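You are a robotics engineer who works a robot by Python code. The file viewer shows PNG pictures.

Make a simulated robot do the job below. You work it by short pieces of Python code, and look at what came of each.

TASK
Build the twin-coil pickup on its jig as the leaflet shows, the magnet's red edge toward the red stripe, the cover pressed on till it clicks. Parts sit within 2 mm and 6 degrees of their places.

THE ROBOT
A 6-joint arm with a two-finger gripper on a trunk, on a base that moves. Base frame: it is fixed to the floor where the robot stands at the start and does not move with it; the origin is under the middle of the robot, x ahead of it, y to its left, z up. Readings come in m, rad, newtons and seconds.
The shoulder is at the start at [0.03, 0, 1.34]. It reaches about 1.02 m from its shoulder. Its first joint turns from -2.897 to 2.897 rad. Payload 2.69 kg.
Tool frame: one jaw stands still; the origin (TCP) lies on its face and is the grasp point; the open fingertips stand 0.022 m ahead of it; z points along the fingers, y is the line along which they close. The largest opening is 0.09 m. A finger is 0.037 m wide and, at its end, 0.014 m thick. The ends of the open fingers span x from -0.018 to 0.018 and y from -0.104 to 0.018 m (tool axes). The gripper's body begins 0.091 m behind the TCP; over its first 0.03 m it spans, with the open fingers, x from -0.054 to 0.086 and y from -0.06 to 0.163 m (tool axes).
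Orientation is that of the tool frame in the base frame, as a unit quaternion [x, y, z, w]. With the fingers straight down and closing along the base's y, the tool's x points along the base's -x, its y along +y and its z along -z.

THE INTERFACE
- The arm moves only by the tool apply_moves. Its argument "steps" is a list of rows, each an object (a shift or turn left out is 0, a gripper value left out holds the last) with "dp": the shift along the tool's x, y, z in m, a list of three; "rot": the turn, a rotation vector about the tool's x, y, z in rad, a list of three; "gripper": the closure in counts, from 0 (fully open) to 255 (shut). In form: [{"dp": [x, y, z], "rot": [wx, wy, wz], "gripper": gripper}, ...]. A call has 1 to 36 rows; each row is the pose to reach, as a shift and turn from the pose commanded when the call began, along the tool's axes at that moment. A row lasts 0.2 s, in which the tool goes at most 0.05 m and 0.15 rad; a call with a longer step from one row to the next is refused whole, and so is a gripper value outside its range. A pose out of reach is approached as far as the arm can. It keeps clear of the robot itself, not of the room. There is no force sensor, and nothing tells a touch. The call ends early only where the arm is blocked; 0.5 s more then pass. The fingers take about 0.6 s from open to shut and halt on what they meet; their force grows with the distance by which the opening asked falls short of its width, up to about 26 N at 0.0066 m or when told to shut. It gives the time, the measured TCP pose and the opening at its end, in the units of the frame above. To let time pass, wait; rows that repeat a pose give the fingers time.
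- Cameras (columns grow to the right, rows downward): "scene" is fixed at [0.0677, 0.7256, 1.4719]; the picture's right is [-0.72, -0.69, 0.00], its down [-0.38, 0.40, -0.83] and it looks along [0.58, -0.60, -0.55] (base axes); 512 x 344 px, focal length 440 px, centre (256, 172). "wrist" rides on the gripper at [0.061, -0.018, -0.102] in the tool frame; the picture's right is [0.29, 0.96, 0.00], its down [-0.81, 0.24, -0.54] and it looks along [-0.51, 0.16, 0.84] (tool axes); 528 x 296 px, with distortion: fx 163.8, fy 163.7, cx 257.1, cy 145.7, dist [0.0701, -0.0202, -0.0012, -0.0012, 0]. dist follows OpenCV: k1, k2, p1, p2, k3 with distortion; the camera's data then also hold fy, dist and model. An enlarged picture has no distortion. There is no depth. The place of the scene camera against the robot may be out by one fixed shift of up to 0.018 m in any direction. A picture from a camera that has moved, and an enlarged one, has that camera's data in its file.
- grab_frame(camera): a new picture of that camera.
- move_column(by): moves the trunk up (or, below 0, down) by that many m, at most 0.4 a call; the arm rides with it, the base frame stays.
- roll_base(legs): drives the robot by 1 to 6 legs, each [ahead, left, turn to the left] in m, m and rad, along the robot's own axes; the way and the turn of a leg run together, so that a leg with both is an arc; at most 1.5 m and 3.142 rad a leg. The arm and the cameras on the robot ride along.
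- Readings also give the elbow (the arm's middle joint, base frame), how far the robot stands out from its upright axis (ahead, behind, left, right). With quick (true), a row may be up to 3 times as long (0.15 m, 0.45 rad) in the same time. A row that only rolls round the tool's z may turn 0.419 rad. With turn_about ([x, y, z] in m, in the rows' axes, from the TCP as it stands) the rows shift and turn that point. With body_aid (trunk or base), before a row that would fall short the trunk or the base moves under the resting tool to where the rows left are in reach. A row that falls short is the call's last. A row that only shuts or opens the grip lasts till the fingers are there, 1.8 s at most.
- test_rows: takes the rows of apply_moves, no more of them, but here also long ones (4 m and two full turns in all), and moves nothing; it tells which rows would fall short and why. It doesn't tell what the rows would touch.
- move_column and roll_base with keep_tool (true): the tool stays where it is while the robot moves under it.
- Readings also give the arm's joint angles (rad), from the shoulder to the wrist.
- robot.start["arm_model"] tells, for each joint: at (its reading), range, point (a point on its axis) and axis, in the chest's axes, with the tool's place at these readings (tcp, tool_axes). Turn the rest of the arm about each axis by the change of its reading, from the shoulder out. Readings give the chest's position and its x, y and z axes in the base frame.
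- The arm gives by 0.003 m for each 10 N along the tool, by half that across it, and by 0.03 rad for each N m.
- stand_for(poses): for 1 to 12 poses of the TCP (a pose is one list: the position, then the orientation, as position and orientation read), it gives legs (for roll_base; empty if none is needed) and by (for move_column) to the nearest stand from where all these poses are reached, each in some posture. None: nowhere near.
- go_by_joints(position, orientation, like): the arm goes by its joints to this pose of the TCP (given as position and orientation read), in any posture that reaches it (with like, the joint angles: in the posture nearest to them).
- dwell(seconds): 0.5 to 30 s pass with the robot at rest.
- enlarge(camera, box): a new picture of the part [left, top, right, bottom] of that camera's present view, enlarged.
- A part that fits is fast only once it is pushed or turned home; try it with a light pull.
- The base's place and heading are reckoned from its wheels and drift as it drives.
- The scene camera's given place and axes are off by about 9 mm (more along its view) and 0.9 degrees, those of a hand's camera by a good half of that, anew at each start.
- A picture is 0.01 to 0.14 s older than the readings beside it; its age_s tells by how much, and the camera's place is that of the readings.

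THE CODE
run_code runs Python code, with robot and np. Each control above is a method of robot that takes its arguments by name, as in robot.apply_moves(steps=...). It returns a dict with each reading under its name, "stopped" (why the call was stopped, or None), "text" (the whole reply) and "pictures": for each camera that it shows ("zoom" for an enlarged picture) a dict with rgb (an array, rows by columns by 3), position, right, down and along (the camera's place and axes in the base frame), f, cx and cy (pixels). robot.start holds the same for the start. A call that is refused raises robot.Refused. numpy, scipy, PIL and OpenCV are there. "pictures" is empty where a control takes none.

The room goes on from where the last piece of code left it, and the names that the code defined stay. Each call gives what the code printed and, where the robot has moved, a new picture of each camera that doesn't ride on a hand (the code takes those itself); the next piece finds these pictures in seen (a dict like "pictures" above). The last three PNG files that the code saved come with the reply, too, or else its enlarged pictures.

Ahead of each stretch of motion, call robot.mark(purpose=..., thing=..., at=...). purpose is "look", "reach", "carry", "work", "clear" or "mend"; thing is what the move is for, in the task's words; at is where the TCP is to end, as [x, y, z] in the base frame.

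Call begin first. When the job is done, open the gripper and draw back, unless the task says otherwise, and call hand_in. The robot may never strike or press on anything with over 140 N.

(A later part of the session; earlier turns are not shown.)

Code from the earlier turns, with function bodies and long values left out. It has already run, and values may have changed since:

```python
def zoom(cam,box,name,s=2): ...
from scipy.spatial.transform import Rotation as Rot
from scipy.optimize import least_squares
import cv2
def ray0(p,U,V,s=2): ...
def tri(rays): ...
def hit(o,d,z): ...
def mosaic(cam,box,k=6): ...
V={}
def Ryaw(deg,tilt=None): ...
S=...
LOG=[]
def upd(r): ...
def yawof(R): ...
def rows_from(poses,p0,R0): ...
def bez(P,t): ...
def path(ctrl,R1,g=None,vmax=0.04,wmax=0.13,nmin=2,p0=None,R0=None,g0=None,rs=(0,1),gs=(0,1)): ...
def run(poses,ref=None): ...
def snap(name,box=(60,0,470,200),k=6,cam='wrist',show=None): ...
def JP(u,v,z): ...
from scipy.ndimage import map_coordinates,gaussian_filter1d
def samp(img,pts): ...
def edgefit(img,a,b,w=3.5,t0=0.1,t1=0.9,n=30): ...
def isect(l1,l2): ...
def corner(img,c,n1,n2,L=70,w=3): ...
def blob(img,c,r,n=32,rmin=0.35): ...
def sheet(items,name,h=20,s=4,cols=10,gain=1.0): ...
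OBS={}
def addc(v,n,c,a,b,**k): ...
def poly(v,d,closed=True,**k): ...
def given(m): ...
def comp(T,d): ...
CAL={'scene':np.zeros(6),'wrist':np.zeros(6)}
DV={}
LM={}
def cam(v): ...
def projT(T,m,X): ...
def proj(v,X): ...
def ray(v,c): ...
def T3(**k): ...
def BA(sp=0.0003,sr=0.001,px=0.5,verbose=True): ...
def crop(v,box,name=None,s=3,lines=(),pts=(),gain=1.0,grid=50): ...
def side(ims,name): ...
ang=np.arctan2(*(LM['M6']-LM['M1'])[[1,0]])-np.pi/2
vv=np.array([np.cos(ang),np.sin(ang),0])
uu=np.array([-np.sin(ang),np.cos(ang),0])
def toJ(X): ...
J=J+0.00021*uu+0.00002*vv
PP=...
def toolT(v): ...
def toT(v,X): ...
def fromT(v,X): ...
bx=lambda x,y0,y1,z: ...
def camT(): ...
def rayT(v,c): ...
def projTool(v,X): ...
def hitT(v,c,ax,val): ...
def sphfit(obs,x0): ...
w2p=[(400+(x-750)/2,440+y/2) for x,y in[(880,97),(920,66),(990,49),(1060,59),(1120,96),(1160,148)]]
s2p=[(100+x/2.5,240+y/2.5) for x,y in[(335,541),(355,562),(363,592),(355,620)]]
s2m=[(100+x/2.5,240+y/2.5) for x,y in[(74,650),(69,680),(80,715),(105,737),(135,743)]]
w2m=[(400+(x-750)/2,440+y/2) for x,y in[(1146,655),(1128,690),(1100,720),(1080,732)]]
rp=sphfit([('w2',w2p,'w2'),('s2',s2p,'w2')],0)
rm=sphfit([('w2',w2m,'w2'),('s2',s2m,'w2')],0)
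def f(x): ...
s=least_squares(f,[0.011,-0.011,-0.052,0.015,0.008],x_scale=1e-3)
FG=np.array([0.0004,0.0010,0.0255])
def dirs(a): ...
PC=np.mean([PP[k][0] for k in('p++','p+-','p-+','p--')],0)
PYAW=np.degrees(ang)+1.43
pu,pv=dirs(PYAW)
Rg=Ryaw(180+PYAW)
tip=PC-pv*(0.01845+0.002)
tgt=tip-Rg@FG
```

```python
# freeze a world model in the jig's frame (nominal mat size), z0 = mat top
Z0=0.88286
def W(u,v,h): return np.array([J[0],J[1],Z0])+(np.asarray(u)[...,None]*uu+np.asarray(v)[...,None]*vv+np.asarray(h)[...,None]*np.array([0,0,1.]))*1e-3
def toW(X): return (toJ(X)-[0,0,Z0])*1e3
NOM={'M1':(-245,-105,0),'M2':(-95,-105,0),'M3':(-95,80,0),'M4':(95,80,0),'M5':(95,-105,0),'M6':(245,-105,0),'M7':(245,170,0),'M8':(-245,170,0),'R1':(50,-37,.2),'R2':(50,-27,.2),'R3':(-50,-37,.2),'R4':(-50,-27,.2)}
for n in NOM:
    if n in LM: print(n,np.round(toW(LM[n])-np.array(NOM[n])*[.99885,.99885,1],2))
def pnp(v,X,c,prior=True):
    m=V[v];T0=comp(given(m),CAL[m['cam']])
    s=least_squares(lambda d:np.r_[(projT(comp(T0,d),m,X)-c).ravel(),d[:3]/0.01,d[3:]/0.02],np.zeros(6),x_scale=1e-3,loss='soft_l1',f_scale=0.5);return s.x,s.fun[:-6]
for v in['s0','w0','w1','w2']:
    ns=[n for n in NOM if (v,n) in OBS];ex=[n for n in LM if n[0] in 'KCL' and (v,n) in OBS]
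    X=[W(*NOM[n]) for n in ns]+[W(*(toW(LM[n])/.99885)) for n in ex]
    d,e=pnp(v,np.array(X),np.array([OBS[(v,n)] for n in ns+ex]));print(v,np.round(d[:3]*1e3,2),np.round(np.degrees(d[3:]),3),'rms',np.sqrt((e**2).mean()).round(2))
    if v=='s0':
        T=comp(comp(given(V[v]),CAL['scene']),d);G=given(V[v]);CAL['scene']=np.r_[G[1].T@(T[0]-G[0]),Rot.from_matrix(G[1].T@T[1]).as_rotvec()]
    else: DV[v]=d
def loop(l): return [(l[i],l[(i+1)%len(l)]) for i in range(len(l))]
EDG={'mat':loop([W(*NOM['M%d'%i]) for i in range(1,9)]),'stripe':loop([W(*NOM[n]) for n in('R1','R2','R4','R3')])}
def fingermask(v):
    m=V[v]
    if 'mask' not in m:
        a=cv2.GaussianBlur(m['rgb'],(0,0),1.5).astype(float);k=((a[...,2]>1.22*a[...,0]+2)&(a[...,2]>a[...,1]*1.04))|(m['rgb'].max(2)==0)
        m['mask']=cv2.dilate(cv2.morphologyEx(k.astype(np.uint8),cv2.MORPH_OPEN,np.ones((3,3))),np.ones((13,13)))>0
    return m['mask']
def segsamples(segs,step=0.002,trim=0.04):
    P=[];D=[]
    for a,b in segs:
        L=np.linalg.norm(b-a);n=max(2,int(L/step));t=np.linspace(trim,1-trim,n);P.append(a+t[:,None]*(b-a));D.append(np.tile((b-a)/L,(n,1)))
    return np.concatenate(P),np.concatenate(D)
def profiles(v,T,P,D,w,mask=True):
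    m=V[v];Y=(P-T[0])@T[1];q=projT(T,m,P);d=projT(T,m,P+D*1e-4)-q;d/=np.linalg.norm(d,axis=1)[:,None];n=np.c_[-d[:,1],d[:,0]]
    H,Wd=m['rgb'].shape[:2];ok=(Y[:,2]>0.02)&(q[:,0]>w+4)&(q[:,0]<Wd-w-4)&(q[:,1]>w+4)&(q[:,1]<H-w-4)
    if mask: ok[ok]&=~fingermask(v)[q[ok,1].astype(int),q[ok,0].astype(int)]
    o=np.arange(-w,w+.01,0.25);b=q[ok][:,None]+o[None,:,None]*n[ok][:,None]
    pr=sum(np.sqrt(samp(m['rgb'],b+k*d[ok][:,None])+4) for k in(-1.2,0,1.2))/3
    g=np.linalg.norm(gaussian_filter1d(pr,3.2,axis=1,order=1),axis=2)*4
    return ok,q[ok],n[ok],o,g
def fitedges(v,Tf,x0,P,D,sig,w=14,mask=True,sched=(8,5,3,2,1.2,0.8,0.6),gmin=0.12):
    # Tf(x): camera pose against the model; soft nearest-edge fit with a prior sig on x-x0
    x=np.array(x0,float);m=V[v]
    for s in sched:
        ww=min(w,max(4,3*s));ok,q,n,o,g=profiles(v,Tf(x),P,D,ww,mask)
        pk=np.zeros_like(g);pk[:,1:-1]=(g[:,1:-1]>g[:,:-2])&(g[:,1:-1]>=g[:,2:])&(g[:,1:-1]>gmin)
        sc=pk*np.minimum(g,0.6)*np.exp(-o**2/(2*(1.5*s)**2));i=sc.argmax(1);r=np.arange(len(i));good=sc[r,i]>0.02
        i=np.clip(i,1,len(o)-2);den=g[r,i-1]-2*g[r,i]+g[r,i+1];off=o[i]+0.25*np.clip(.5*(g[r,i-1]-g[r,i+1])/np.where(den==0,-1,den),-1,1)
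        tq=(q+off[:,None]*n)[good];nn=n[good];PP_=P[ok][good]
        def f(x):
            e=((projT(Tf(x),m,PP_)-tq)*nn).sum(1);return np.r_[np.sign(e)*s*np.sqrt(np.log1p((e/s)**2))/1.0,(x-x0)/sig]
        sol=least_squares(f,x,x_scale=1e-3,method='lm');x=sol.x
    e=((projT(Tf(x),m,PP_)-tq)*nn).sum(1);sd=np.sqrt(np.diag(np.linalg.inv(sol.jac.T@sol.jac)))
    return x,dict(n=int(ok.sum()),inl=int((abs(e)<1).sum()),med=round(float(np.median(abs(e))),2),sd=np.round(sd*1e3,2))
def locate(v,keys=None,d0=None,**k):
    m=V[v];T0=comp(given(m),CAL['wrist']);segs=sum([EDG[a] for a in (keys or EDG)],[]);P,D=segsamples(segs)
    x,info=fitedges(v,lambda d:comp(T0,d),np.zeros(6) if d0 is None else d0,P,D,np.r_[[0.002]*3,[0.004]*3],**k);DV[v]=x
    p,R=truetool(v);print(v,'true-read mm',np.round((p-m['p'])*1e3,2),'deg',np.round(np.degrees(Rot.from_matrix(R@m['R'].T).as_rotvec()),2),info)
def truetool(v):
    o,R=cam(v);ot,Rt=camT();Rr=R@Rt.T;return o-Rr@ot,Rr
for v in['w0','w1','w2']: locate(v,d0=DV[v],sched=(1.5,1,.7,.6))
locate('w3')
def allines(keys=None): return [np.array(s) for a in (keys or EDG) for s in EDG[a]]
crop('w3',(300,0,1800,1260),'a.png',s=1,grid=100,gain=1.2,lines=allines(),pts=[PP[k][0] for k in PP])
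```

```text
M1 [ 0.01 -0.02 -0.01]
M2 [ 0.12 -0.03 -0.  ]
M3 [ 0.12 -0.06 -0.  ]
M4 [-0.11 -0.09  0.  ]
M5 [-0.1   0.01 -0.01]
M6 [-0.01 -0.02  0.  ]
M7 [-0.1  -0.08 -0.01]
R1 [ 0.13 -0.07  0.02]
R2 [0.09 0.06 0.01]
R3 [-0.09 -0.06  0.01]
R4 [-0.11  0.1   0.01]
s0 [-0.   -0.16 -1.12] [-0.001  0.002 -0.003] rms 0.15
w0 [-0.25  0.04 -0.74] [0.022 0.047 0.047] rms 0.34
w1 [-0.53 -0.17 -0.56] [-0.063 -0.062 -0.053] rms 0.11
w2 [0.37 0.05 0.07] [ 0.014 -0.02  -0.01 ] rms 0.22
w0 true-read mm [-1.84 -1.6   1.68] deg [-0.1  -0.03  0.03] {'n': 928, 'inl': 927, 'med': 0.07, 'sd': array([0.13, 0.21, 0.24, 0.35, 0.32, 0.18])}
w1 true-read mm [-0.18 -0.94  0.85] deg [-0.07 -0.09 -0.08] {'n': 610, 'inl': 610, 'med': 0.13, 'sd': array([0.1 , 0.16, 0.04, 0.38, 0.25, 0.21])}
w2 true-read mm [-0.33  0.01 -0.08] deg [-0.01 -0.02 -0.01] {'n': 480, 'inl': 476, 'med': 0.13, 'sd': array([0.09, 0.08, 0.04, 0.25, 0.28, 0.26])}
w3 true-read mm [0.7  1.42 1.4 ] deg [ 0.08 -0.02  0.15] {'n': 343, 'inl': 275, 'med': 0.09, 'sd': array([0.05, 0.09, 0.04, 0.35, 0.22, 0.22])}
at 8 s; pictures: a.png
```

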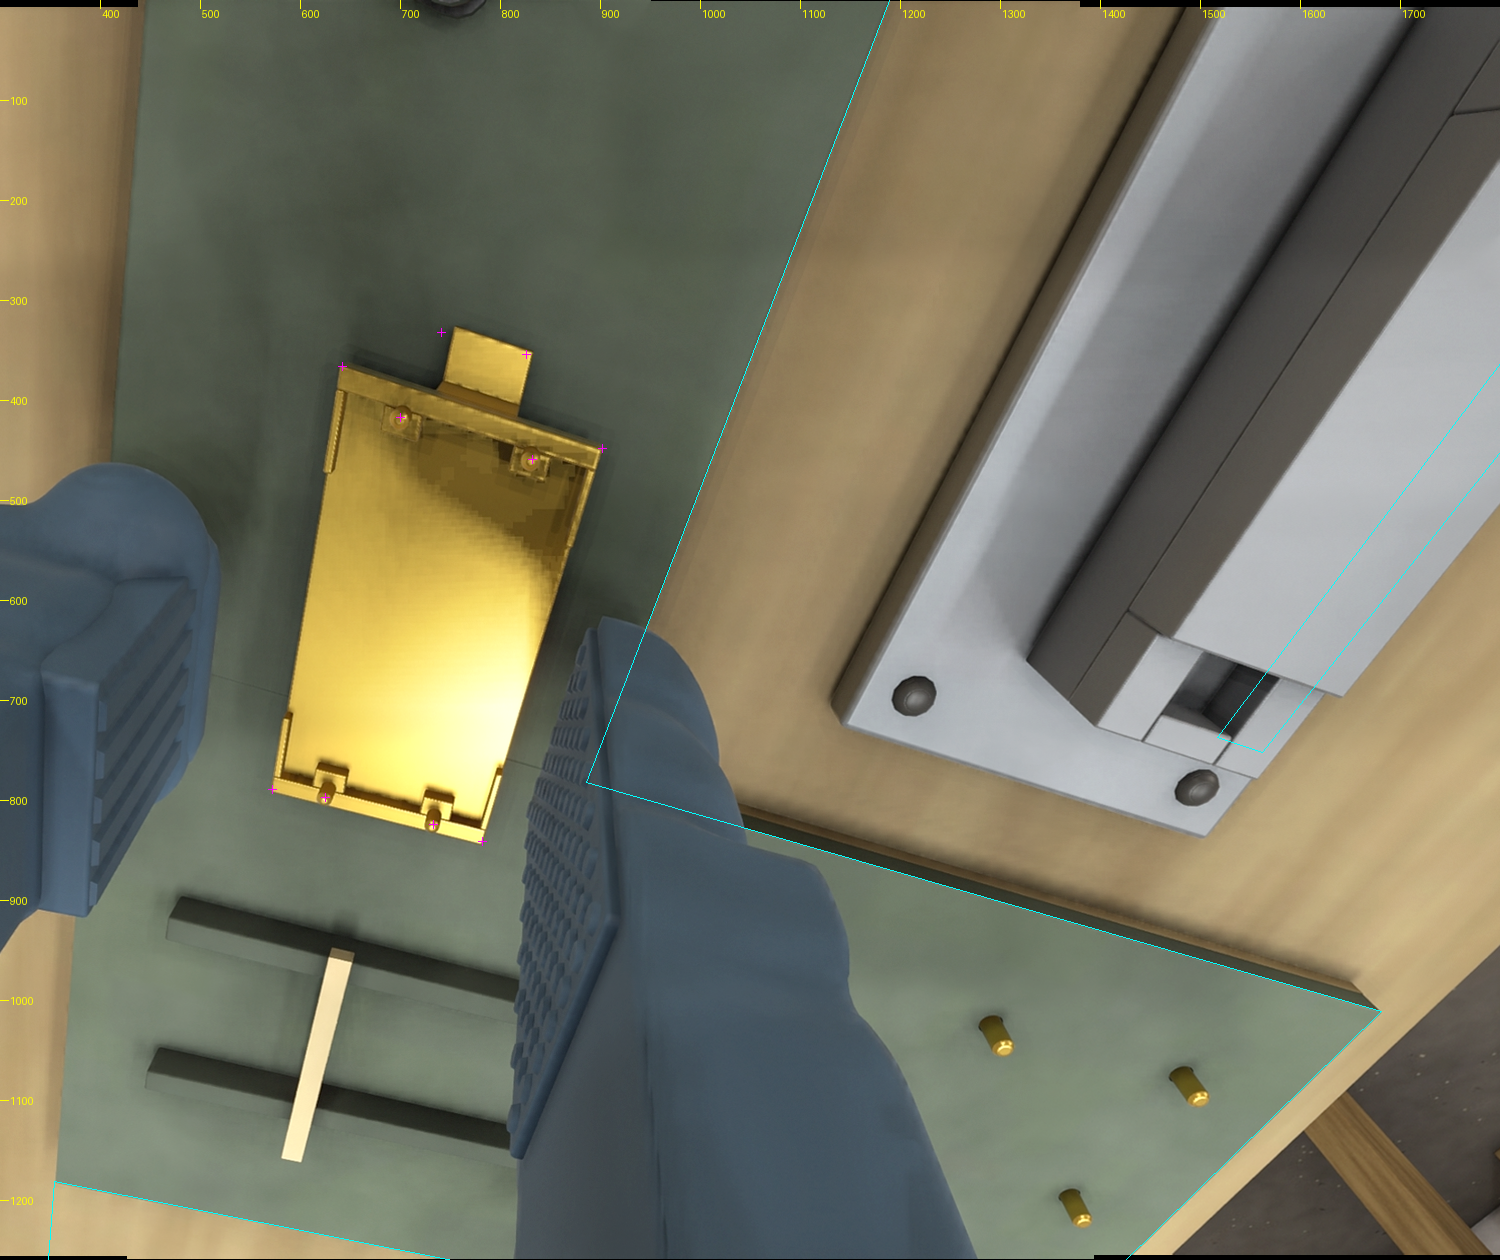

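```python
for v in['w0','w1','w2','w3']:
    o,R=given(V[v]);print(v,np.round(toT(v,o)*1e3,2),np.round(np.degrees(Rot.from_matrix(V[v]['R'].T@R@(V['w2']['R'].T@given(V['w2'])[1]).T).as_rotvec()),2),'DV',np.round(R@DV[v][:3]*1e3,2),np.round(np.degrees(R@DV[v][3:]),2))
r=robot.grab_frame(camera='wrist');print(r['pictures']['wrist']['position'],V['w3']['position'])
print(S['r']['text'])
```

```text
w0 [  62.97  -18.92 -102.71] [ 0.17 -0.07 -0.04] DV [-0.21 -0.4   0.53] [ 0.07  0.04 -0.01]
w1 [  62.08  -17.27 -101.62] [0.05 0.02 0.13] DV [ 0.54 -0.58  0.82] [-0.02 -0.06  0.05]
w2 [  61.3   -17.87 -101.55] [0. 0. 0.] DV [-0.37  0.02 -0.07] [-0.01 -0.02 -0.01]
w3 [  60.25  -17.78 -101.88] [ 0.01 -0.11 -0.04] DV [1.2  0.38 1.01] [-0.02 -0.05  0.1 ]
[0.6649 0.2813 1.0443] [0.6649 0.2813 1.0443]
time: 7.7
position: [0.6297, 0.3331, 0.9423]
orientation: [0.808, -0.589, 0.001, 0.0]
gripper_width: 0.0455
joint angles: [-0.508, 1.244, 0.0, 1.15, -0.002, 0.74, -1.375]
elbow: [0.377, 0.1959, 1.4309]
joints allow a turn about the tool's z of: [4.363, -1.571]
trunk travel left (down, up): [-0.408, 0.132]
robot x, y, heading: [-0.0015, 0.0031, -0.002]
stands out: [0.696, 0.27, 0.391, 0.27]
chest position: [0.0045, 0.0026, 1.3389]
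chest axes: [[1.0, 0.0, -0.0038], [0.0, 1.0, -0.0019], [0.0038, 0.0019, 1.0]]
at 8 s; pictures: none, as the robot has not moved
```

```python
_o,_R=camT()
_Ravg=Rot.from_matrix([V[v]['R'].T@given(V[v])[1] for v in['w0','w1','w2','w3']]).mean().as_matrix()
CT=(_o-np.array([0.0004,0.0010,0.0035]),_Ravg@Rot.from_rotvec(CAL['wrist'][3:]).as_matrix())
def camT(): return CT
FG=np.array([0,0,0.022])
def upd(r):
    S['mp']=np.array(r['position']);S['mR']=Rot.from_quat(r['orientation']).as_matrix();S['w']=r['gripper_width'];S['r']=r
S['mp'],S['mR']=S['p'].copy(),S['R'].copy();S['off']=np.zeros(3)
def run(poses,**k):
    r=robot.apply_moves(steps=rows_from(poses,S['p'],S['R']),**k);upd(r)
    for p,R,g in poses:
        if g is not None: S['g']=int(round(g))
    S['p'],S['R']=np.array(poses[-1][0]),np.array(poses[-1][1])
    e=S['mp']-S['p'];er=Rot.from_matrix(S['mR']@S['R'].T).as_rotvec()
    LOG.append((r['time'],S['p'].copy(),S['R'].copy(),S['mp'].copy(),S['w']))
    print('t',r['time'],'rows',len(poses),'tip',np.round(toW(S['p']+S['R']@FG),2),'yaw %.2f'%yawof(S['R']),'read-aim mm',np.round(e*1e3,1),'deg',np.round(np.degrees(er),2),'w',S['w'],'g',S['g'],'stopped',r['stopped'])
    return r
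def setloc(v,now=True):
    m=V[v];p,R=truetool(v)
    if 'p_aim' not in m: m['p_aim'],m['R_aim']=m['p'],m['R']
    m['p'],m['R']=p,R
    d=p+R@FG-(m['p_aim']+m['R_aim']@FG)
    print(v,'tip',np.round(toW(p+R@FG),2),'yaw %.2f'%yawof(R),'true-aim uvh',np.round([d@uu*1e3,d@vv*1e3,d[2]*1e3],2),'deg',np.round(np.degrees(np.array([uu,vv,[0,0,1]])@Rot.from_matrix(R@m['R_aim'].T).as_rotvec()),2))
    if now: S['p'],S['R']=p.copy(),R.copy()
def locate(v,keys=None,d0=None,now=True,**k):
    m=V[v];T0=comp(given(m),CAL['wrist']);segs=sum([EDG[a] for a in (keys or EDG)],[]);P,D=segsamples(segs)
    x,info=fitedges(v,lambda d:comp(T0,d),np.zeros(6) if d0 is None else d0,P,D,np.r_[[0.002]*3,[0.004]*3],**k);DV[v]=x
    print('  ',info,'dev',np.round(x*1e3,1));setloc(v,now)
for v in['w0','w1','w2']: setloc(v,False)
setloc('w3')
side([crop('w3',(620,310,920,570),s=3,grid=20,gain=1.3),crop('w3',(560,690,820,860),s=3,grid=20,gain=0.9)],'a.png')
```

```text
w0 tip [-362.4  -213.59  308.5 ] yaw 89.93 true-aim uvh [ 0.19 -2.36 -1.84] deg [ 0.02 -0.04  0.04]
w1 tip [-128.93  -68.28  182.56] yaw 139.98 true-aim uvh [-0.22 -1.45 -2.68] deg [ 0.   -0.06 -0.07]
w2 tip [28.31 34.51 93.44] yaw 182.11 true-aim uvh [-0.1  -1.55 -3.6 ] deg [ 0.05 -0.04  0.  ]
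w3 tip [69.77 95.09 35.31] yaw 197.98 true-aim uvh [ 0.67 -0.03 -2.13] deg [0.01 0.03 0.16]
at 8 s; pictures: a.png
```

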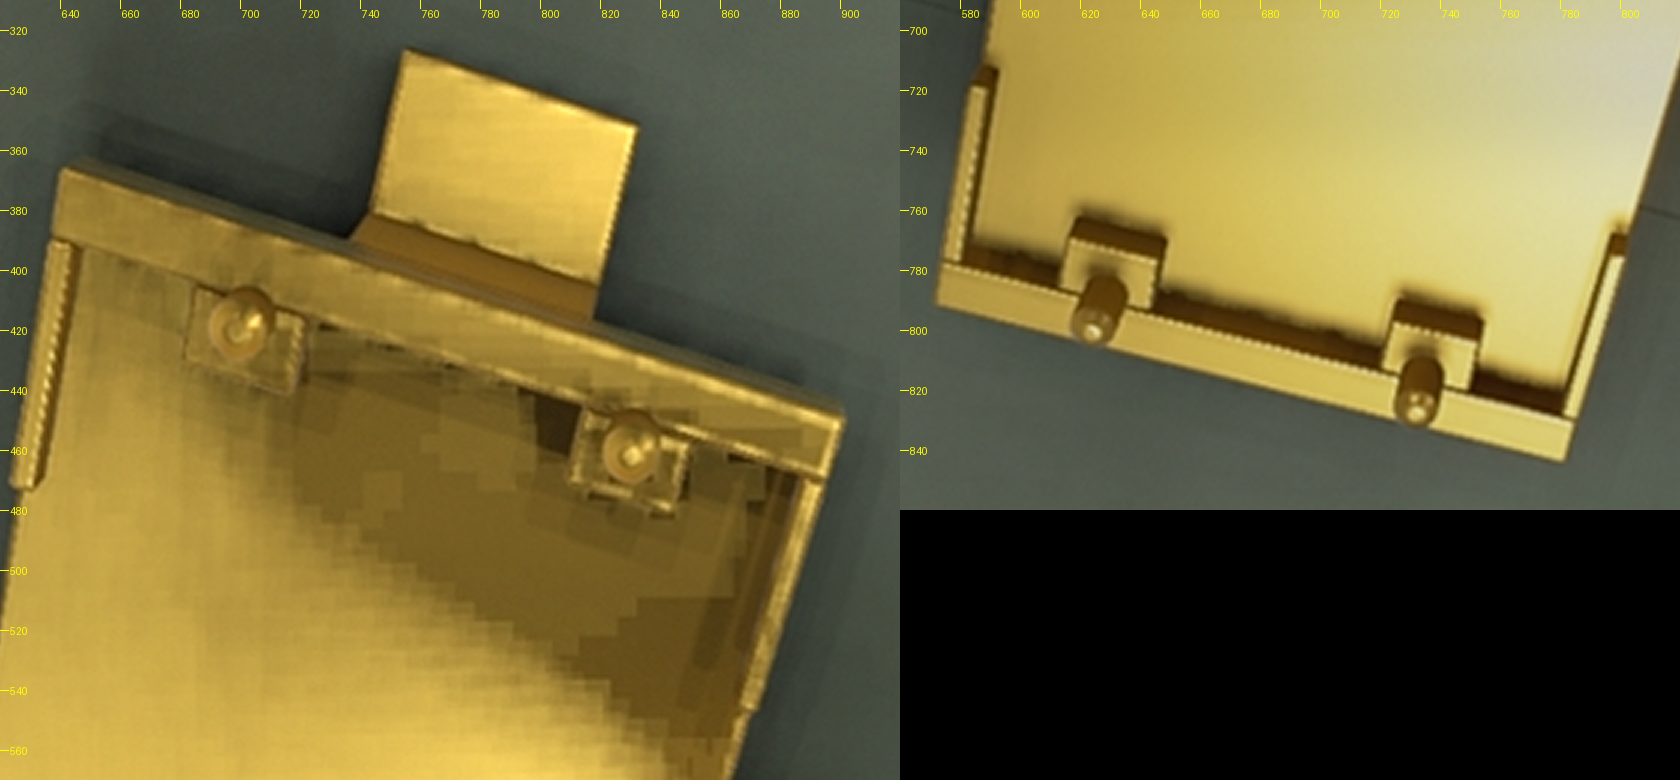

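```python
def onh(v,c,h): return toW(hit(*ray(v,c),Z0+h*1e-3))
A_=lambda x,y:(620+x/3,310+y/3);B_=lambda x,y:(560+(x-900)/3,690+y/3)
cs={'c-+':(A_(62,169),dict(s0=(565.25,402),w0=(726.7,512),w1=(629,1106))),'c--':(A_(845,417),dict(s0=(655.5,432),w0=(748.7,463.8),w1=(692.2,1064.6),w2=(660.3,588.7))),
'c++':(B_(936,304),dict(s0=(445.5,518.25),w2=(552.3,858.7))),'c+-':(B_(1564,462),dict(s0=(539.25,552.5),w2=(701.7,860))),
'p-+':(A_(238,329),dict(s0=(580.75,404.5),w1=(649,1107.4))),'p--':(A_(632,455),dict(s0=(626.25,419.5),w1=(681,1087.4))),'p++':(B_(1093,328),dict(s0=(473.75,509.5),w2=(582.3,855.7))),'p+-':(B_(1417,408),dict(s0=(520.5,525.75),w2=(658.7,856.3)))}
Q={}
for k,(c,o) in cs.items():
    X,e=T3(w3=c,**o);Q[k]=toW(X);print(k,Q[k],e)
pc=np.mean([onh('w3',cs[k][0],16.1) for k in('c-+','c--','c++','c+-')],0)
d=onh('w3',cs['c++'][0],16.1)+onh('w3',cs['c+-'][0],16.1)-onh('w3',cs['c-+'][0],16.1)-onh('w3',cs['c--'][0],16.1);pa=np.arctan2(-d[1],d[0]);print(pc,np.degrees(pa))
def loc(X,c,a): d=X-c;return np.round([d[0]*np.cos(a)-d[1]*np.sin(a),d[0]*np.sin(a)+d[1]*np.cos(a)],2)
for n,c,h in[('c',A_(62,169),16.1),('c',B_(1564,462),16.1),('rim in',A_(53,236),16.1),('side rim in',A_(82,245),16.1),('side rim end',A_(10,484),16.1),('side rim end',A_(43,490),16.1),('blk',A_(183,360),16.1),('blk',A_(296,397),16.1),('blk',A_(569,481),16.1),('blk',A_(676,515),16.1),
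 ('blk',B_(1070,238),16.1),('blk',B_(1162,260),16.1),('blk',B_(1391,321),16.1),('blk',B_(1480,341),16.1),('rim in',B_(944,262),16.1),('rim in',B_(1577,420),16.1),('sr',B_(960,262),16.1),('sr',B_(1564,412),16.1),('foot',A_(405,48),1.2),('foot',A_(638,126),1.2),('foot',A_(371,212),1.2),('foot',A_(600,286),1.2),
 ('pin',cs['p-+'][0],20.6),('pin',cs['p--'][0],20.6),('pin',cs['p++'][0],20.6),('pin',cs['p+-'][0],20.6),('pin side',A_(208,322),20),('pin side',A_(275,322),20)]:
    print(n,loc(onh('w3',c,h),pc,pa))
for h in(12.5,13,13.5):print(h,loc(onh('w3',B_(1075,213),h),pc,pa),loc(onh('w3',B_(1399,297),h),pc,pa))
```

```text
c-+ [ 36.2098 135.4683  16.2952] [0.11 0.08 0.1  0.13]
c-- [35.2762 98.4609 16.1326] [0.08 0.06 0.16 0.1  0.27]
c++ [104.8323 133.768   16.4655] [0.04 0.09 0.05]
c+- [104.0949  96.8631  16.1917] [0.09 0.11 0.03]
p-+ [ 39.3184 126.0846  20.5836] [0.12 0.16 0.19]
p-- [ 38.9623 107.6238  20.7087] [0.11 0.08 0.09]
p++ [100.9065 124.5434  20.7331] [0.1  0.11 0.19]
p+- [100.4    106.1383  20.7378] [0.12 0.18 0.28]
[ 70.1961 116.2262  16.1   ] 1.3898481685490178
c [-34.42  18.55]
c [ 34.5  -18.48]
rim in [-31.55  18.47]
side rim in [-31.56  17.13]
side rim end [-20.22  18.59]
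side rim end [-20.4   17.04]
blk [-28.04  11.76]
blk [-27.96   6.38]
blk [-28.01  -6.86]
blk [-27.98 -12.17]
blk [28.   11.83]
blk [27.9   6.62]
blk [28.06 -6.64]
blk [ 27.88 -11.83]
rim in [31.58 18.42]
rim in [ 31.45 -18.49]
sr [31.32 17.55]
sr [ 31.14 -17.63]
foot [-42.03   5.9 ]
foot [-42.    -5.91]
foot [-34.42   5.84]
foot [-34.42  -6.05]
pin [-30.99   9.12]
pin [-30.9  -9.3]
pin [30.6   9.17]
pin [30.51 -9.23]
pin side [-30.77  10.53]
pin side [-31.64   7.64]
12.5 [28.44 12.24] [28.48 -6.77]
13 [28.15 12.18] [28.19 -6.76]
13.5 [27.85 12.12] [27.9  -6.76]
at 8 s; pictures: none, as the robot has not moved
```

```python
ANG=np.degrees(ang)
def gp(u,v,h,dyaw=0,tilt=0,ref=FG):
    # tool pose with the tool point ref at jig coordinates (u,v,h); tilt>0 lowers the moving jaw
    R=Ryaw(180+ANG+dyaw)@Rot.from_rotvec([-np.radians(tilt),0,0]).as_matrix()
    return W(u,v,h)-R@np.asarray(ref),R
p,R=gp(0,0,0,0,20);print((R@np.array([0,-1,0]))[2])
def rot2(u,v,a): a=np.radians(a);return np.array([u*np.cos(a)+v*np.sin(a),-u*np.sin(a)+v*np.cos(a)])
t=pc[:2]+rot2(0,-18.5-1.2,1.39);print(t)
p,R=gp(t[0],t[1],1.5,1.39)
r=run(path([p],R,vmax=0.015))
m=snap('w4',(110,0,420,215));locate('w4');m=snap('s4',(140,185,225,245),cam='scene')
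crop('w4',(400,250,1100,1000),'a.png',s=1.5,grid=50,gain=1.2,lines=allines());crop('s4',(0,0,510,360),'b.png',s=2.5,gain=1.3)
```

```text
-0.34202014332566866
[69.7182 96.532 ]
t 8.8 rows 4 tip [69.72 96.53  1.5 ] yaw 197.86 read-aim mm [0.1 0.1 4.6] deg [-0.07 -0.09 -0.13] w 0.0455 g 125 stopped None
   {'n': 233, 'inl': 206, 'med': 0.06, 'sd': array([0.08, 0.07, 0.03, 0.64, 0.39, 0.55])} dev [-0.1 -1.  -0.1 -0.4 -0.8 -1.5]
w4 tip [69.75 96.17  2.88] yaw 197.86 true-aim uvh [ 0.03 -0.36  1.38] deg [-0.19 -0.    0.  ]
at 9 s; pictures: scene, a.png, b.png
```

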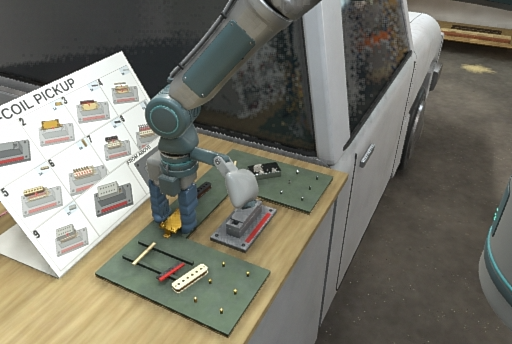

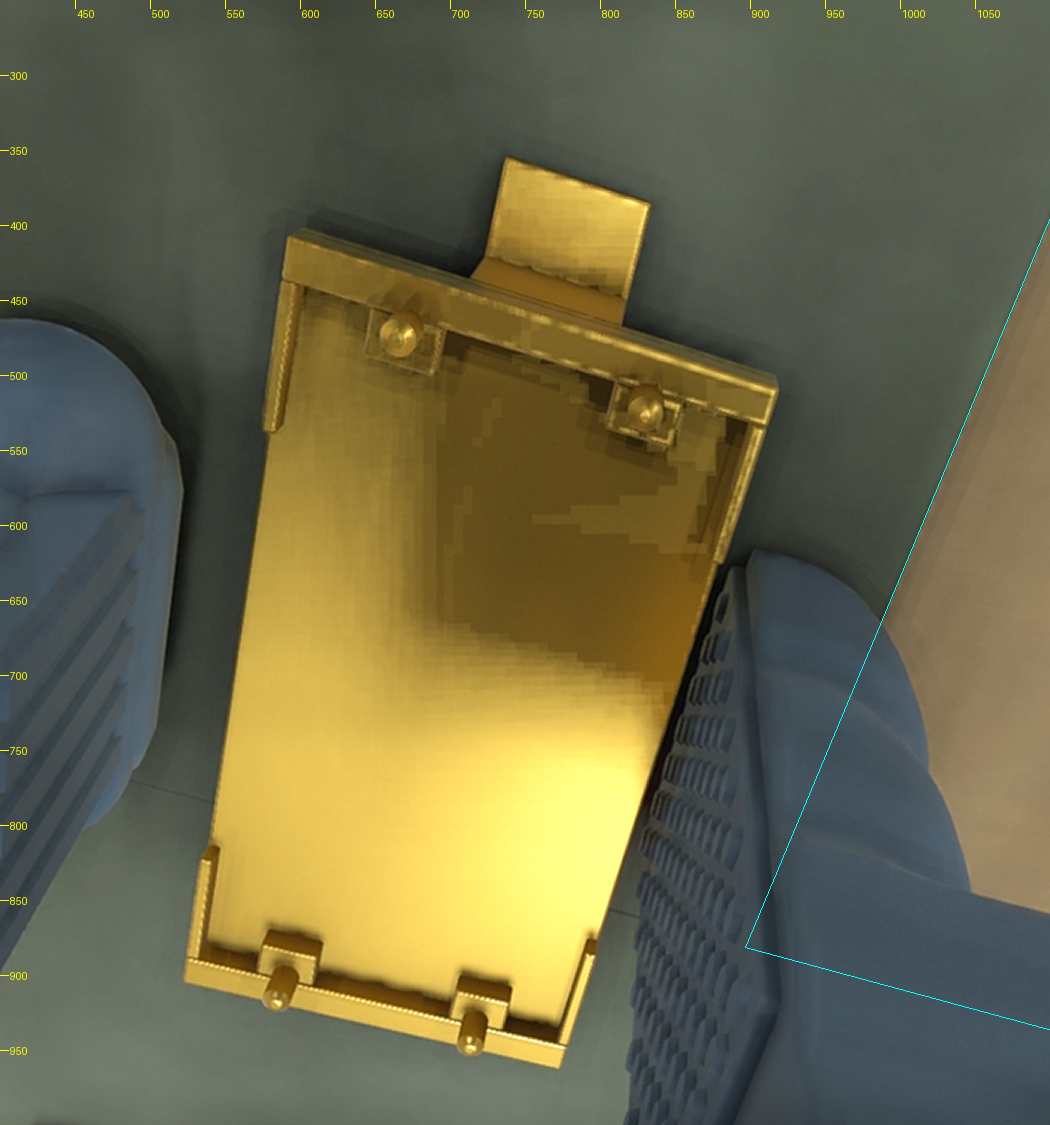

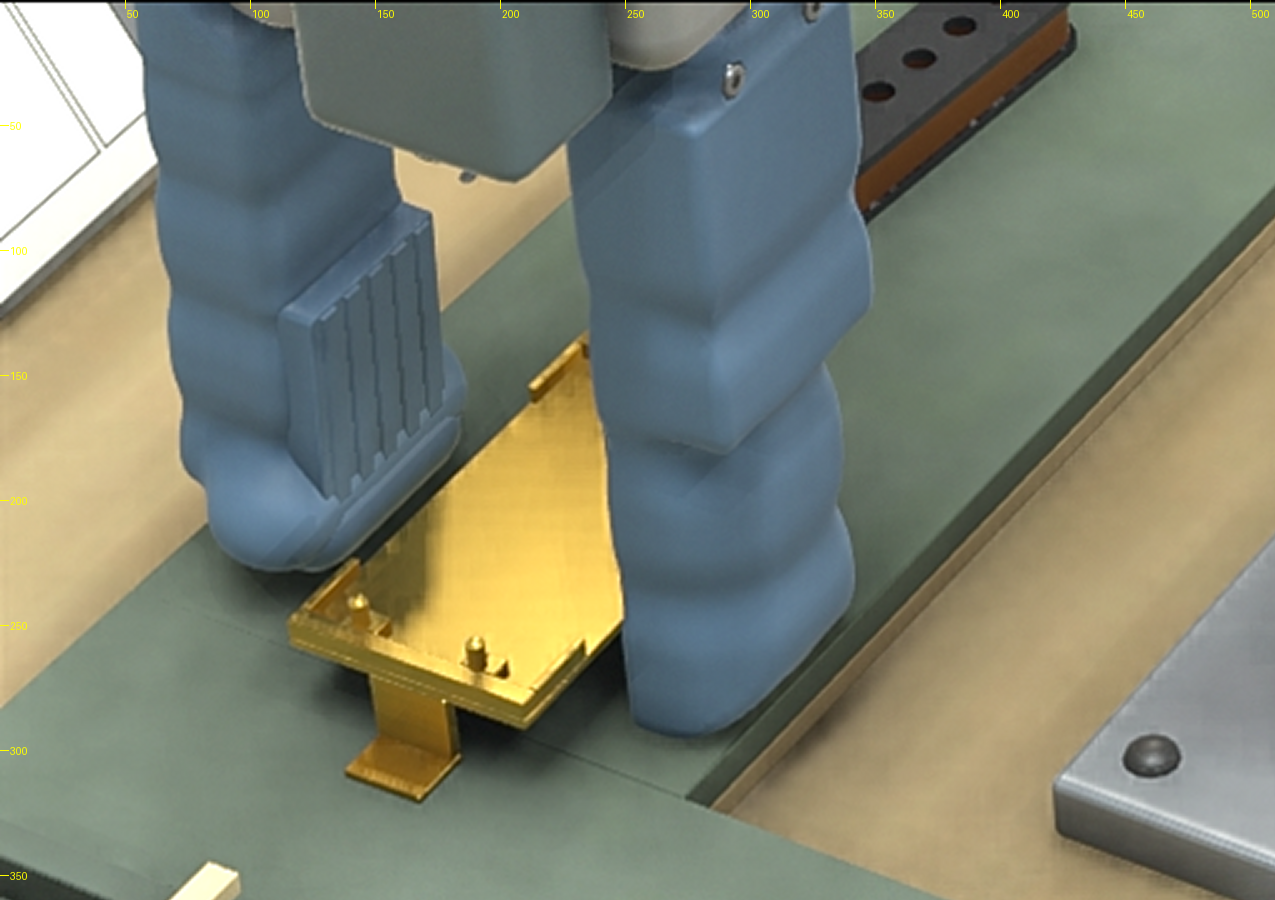

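```python
p=S['p']+vv*0.0010+np.array([0,0,0.0006])
r=run([(p,S['R'],135),(p,S['R'],146),(p,S['R'],155),(p,S['R'],164),(p,S['R'],164)])
m=snap('w5',(110,0,420,215));locate('w5')
def rect(a,b,h,a0=None,b0=None):
    a0=-a if a0 is None else a0;b0=-b if b0 is None else b0
    return loop([np.array(x)*1e-3 for x in[(a0,b0,h),(a,b0,h),(a,b,h),(a0,b,h)]])
# part frames: x along the jig's u, y along -v (right-handed with z up); poses given as (u,v,h,dyaw)
RJ=np.array([uu,-vv,[0,0,1.]]).T
def partT(u,v,h,dyaw=0): return W(u,v,h),Rot.from_rotvec([0,0,np.radians(dyaw)]).as_matrix()@RJ
def showT(T):
    e=np.degrees(Rot.from_matrix(RJ.T@T[1]).as_rotvec());return 'uvh %s roll(+v side down) %.2f pitch(+u end down) %.2f yaw %.2f'%(np.round(toW(T[0]),2),e[0],e[1],e[2])
def mul(A,B): return A[0]+A[1]@B[0],A[1]@B[1]
def inv(A): return -A[1].T@A[0],A[1].T
def app(T,X): return T[0]+np.asarray(X)@T[1].T
def seg(a,b): return (np.array(a)*1e-3,np.array(b)*1e-3)
PLATE=[seg((s*34.5,-18.5,3),(s*34.5,18.5,3)) for s in(1,-1)]+[seg((s*31.5,-17,3),(s*31.5,-12.5,3)) for s in(1,-1)]+[seg((s*31.5,-6,3),(s*31.5,6,3)) for s in(1,-1)]\
 +[seg((s*34.5,t*18.5,3),(s*20.3,t*18.5,3)) for s in(1,-1) for t in(1,-1)]+[seg((-19,t*18.5,0),(19,t*18.5,0)) for t in(1,-1)]
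FOOT=[seg((-42,-6,-12.1),(-42,6,-12.1)),seg((-42,6,-12.1),(-35,6,-12.1)),seg((-42,-6,-12.1),(-35,-6,-12.1))]
def fitpart(vs,segs,T0,sp=0.002,sr=0.05,step=0.0007,sig=None,**k):
    v=vs;P,D=segsamples(segs,step);C=cam(v)
    x,info=fitedges(v,lambda d:mul(inv(comp(T0,d)),C),np.zeros(6),P,D,np.r_[[sp]*3,[sr]*3] if sig is None else np.array(sig),**k);T=comp(T0,x);print('  part',showT(T),info);return T
def plines(segs,T,col='lime'): return [(app(T,np.array(s)),col) for s in segs]
T3_=fitpart('w3',PLATE+FOOT,partT(pc[0],pc[1],13.3,1.39),sched=(2,1.2,.8,.6))
T4_=fitpart('w4',PLATE+FOOT,T3_,sched=(2,1.2,.8,.6))
T5_=fitpart('w5',PLATE+FOOT,T3_)
Hp=mul(inv((S['p'],S['R'])),T5_);print('in tool',Hp[0]*1e3)
crop('w5',(400,250,1100,1000),'a.png',s=1.5,grid=50,gain=1.2,lines=allines()+plines(PLATE+FOOT,T5_))
```

```text
t 10.1 rows 5 tip [69.75 97.17  3.48] yaw 197.86 read-aim mm [ 0.9 -0.7  1.6] deg [-0.08  0.35 -0.21] w 0.036 g 164 stopped None
   {'n': 232, 'inl': 207, 'med': 0.05, 'sd': array([0.07, 0.07, 0.03, 0.63, 0.38, 0.53])} dev [-0.4  0.2 -1.3 -1.7  0.7  0.4]
w5 tip [70.11 97.33  2.85] yaw 197.66 true-aim uvh [ 0.36  0.15 -0.63] deg [ 0.43 -0.01 -0.2 ]
  part uvh [ 70.28 116.23  13.06] roll(+v side down) -0.05 pitch(+u end down) 0.15 yaw 1.32 {'n': 373, 'inl': 346, 'med': 0.19, 'sd': array([0.03, 0.01, 0.08, 3.28, 1.63, 0.66])}
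  part uvh [ 70.24 116.2   13.09] roll(+v side down) -0.28 pitch(+u end down) 0.05 yaw 1.18 {'n': 373, 'inl': 341, 'med': 0.2, 'sd': array([0.02, 0.01, 0.06, 2.67, 1.16, 0.58])}
  part uvh [ 70.46 115.2   12.82] roll(+v side down) 0.35 pitch(+u end down) -0.31 yaw 1.40 {'n': 316, 'inl': 280, 'med': 0.39, 'sd': array([0.03, 0.02, 0.06, 3.  , 1.29, 0.61])}
in tool [  0.0182 -17.8358  11.9574]
at 10 s; pictures: scene, a.png
```

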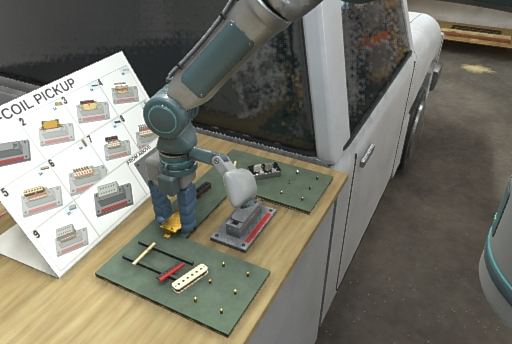

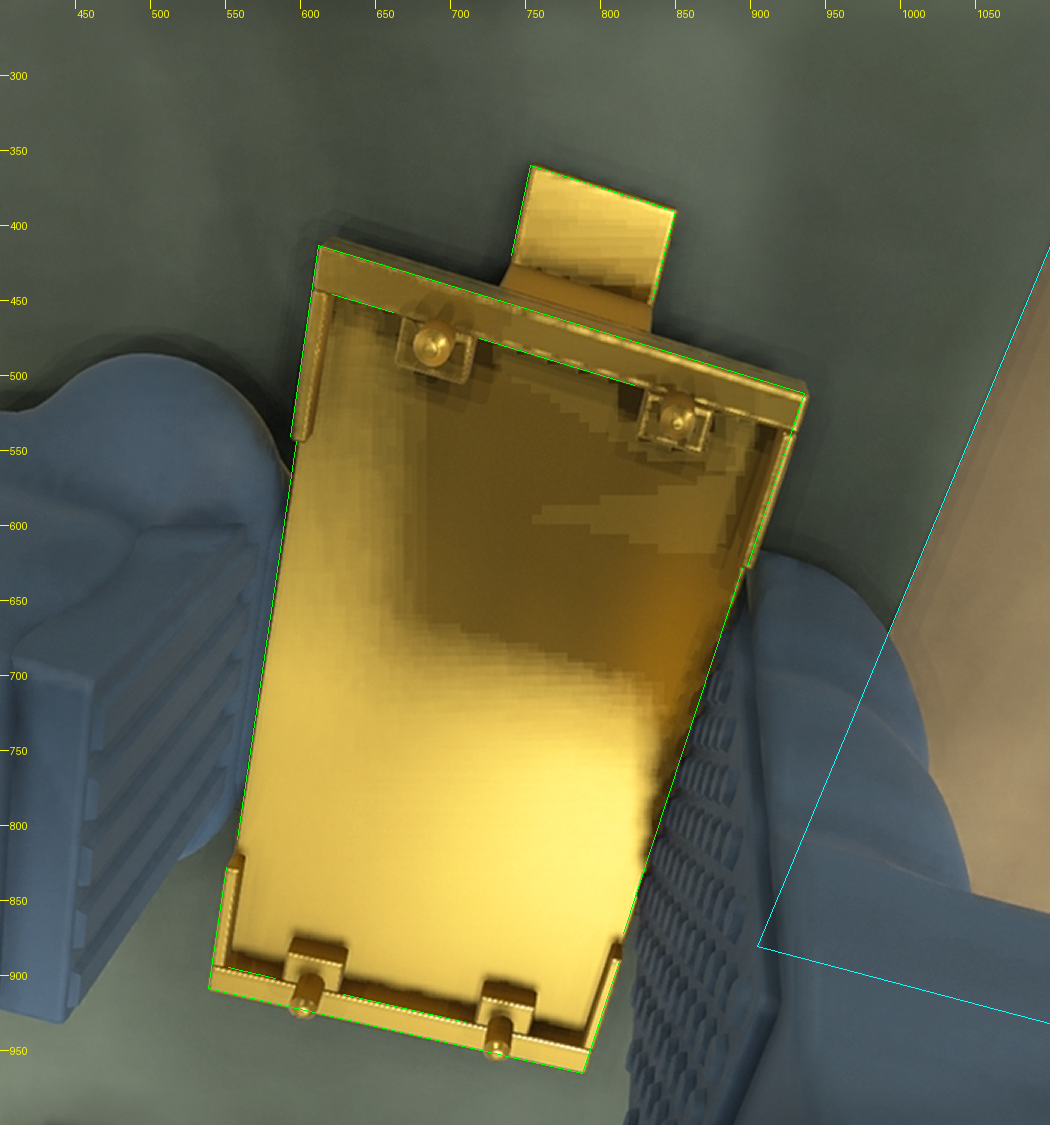

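```python
def toolfor(Tpart,H): return mul(Tpart,inv(H))
Hp=mul(inv((S['p'],S['R'])),partT(70.4,115.2,13.0,1.4))
p,R=toolfor(partT(0,0,46),Hp)
robot.mark(purpose='carry',thing='base plate',at=[float(x) for x in p-[0,0,0.014]])
up=np.array([0,0,1.])
r=run(path([S['p']+up*0.055,p+up*0.03,p],R,vmax=0.03))
m=snap('w6',(110,0,420,215));locate('w6');m=snap('s6',(200,175,285,250),cam='scene')
T6=fitpart('w6',PLATE+FOOT,mul((S['p'],S['R']),Hp));print((mul(inv((S['p'],S['R'])),T6))[0]*1e3)
crop('w6',(300,0,1500,1100),'a.png',s=1.1,grid=50,gain=1.2,lines=allines()+plines(PLATE+FOOT,T6));crop('s6',(0,0,510,450),'b.png',s=2,gain=1.3)
```

```text
t 12.5 rows 9 tip [  0.14 -17.88  35.85] yaw 196.26 read-aim mm [ 1.2 -1.3  0.9] deg [-0.08 -0.25  0.25] w 0.0317 g 164 stopped None
   {'n': 183, 'inl': 167, 'med': 0.22, 'sd': array([0.18, 0.15, 0.06, 0.68, 0.93, 0.53])} dev [-0.3 -1.1 -0.6 -7.3  3.1 -1.1]
w6 tip [ -1.91 -17.49  35.  ] yaw 196.64 true-aim uvh [-2.06  0.39 -0.85] deg [0.01 0.2  0.38]
  part uvh [-2.77 -0.9  44.31] roll(+v side down) -0.77 pitch(+u end down) 2.33 yaw 0.21 {'n': 256, 'inl': 114, 'med': 0.35, 'sd': array([0.04, 0.05, 0.11, 4.56, 1.76, 1.69])}
[  0.8779 -16.541   12.6208]
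at 13 s; pictures: scene, a.png, b.png
```

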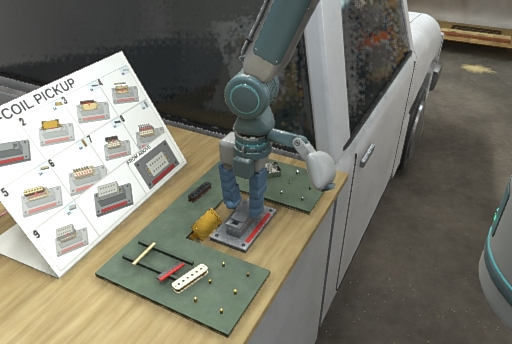

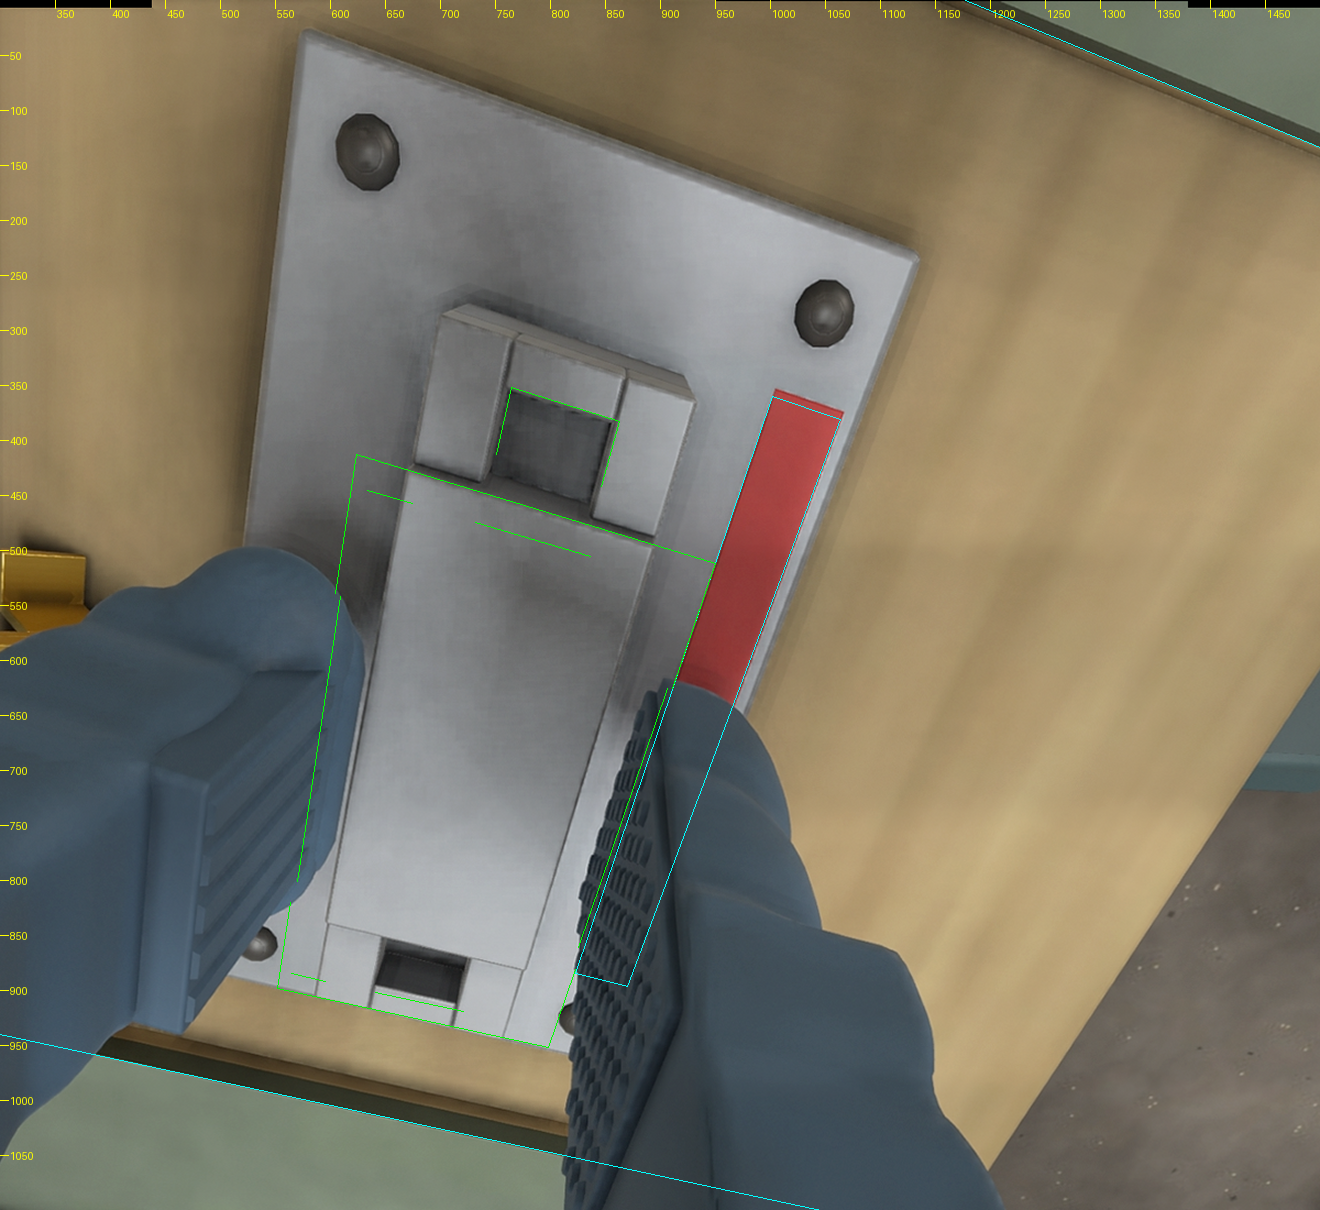

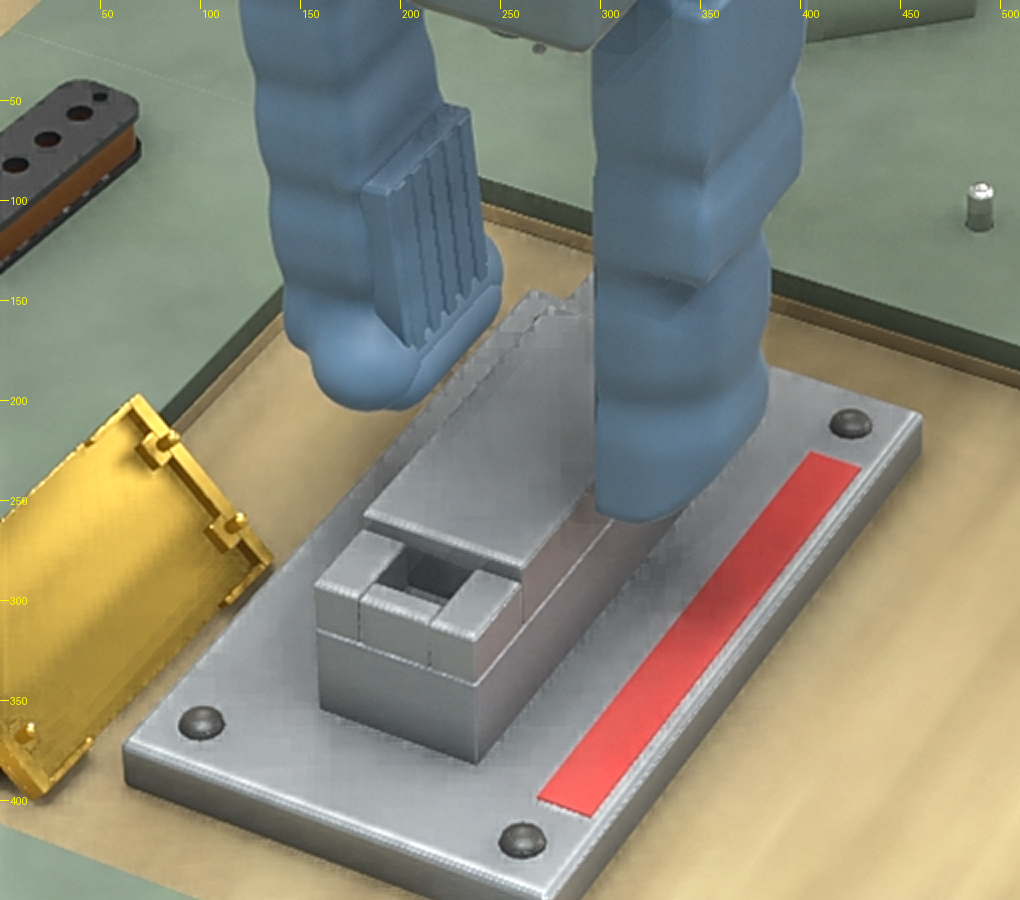

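```python
m=snap('s6b',(165,185,250,260),cam='scene');m=snap('w6b',(40,40,220,200))
crop('s6b',(50,50,450,420),'a.png',s=3,gain=1.2,grid=20);crop('w6b',(0,0,1000,900),'b.png',s=1,gain=1.3)
```

```text
at 13 s; pictures: a.png, b.png
```

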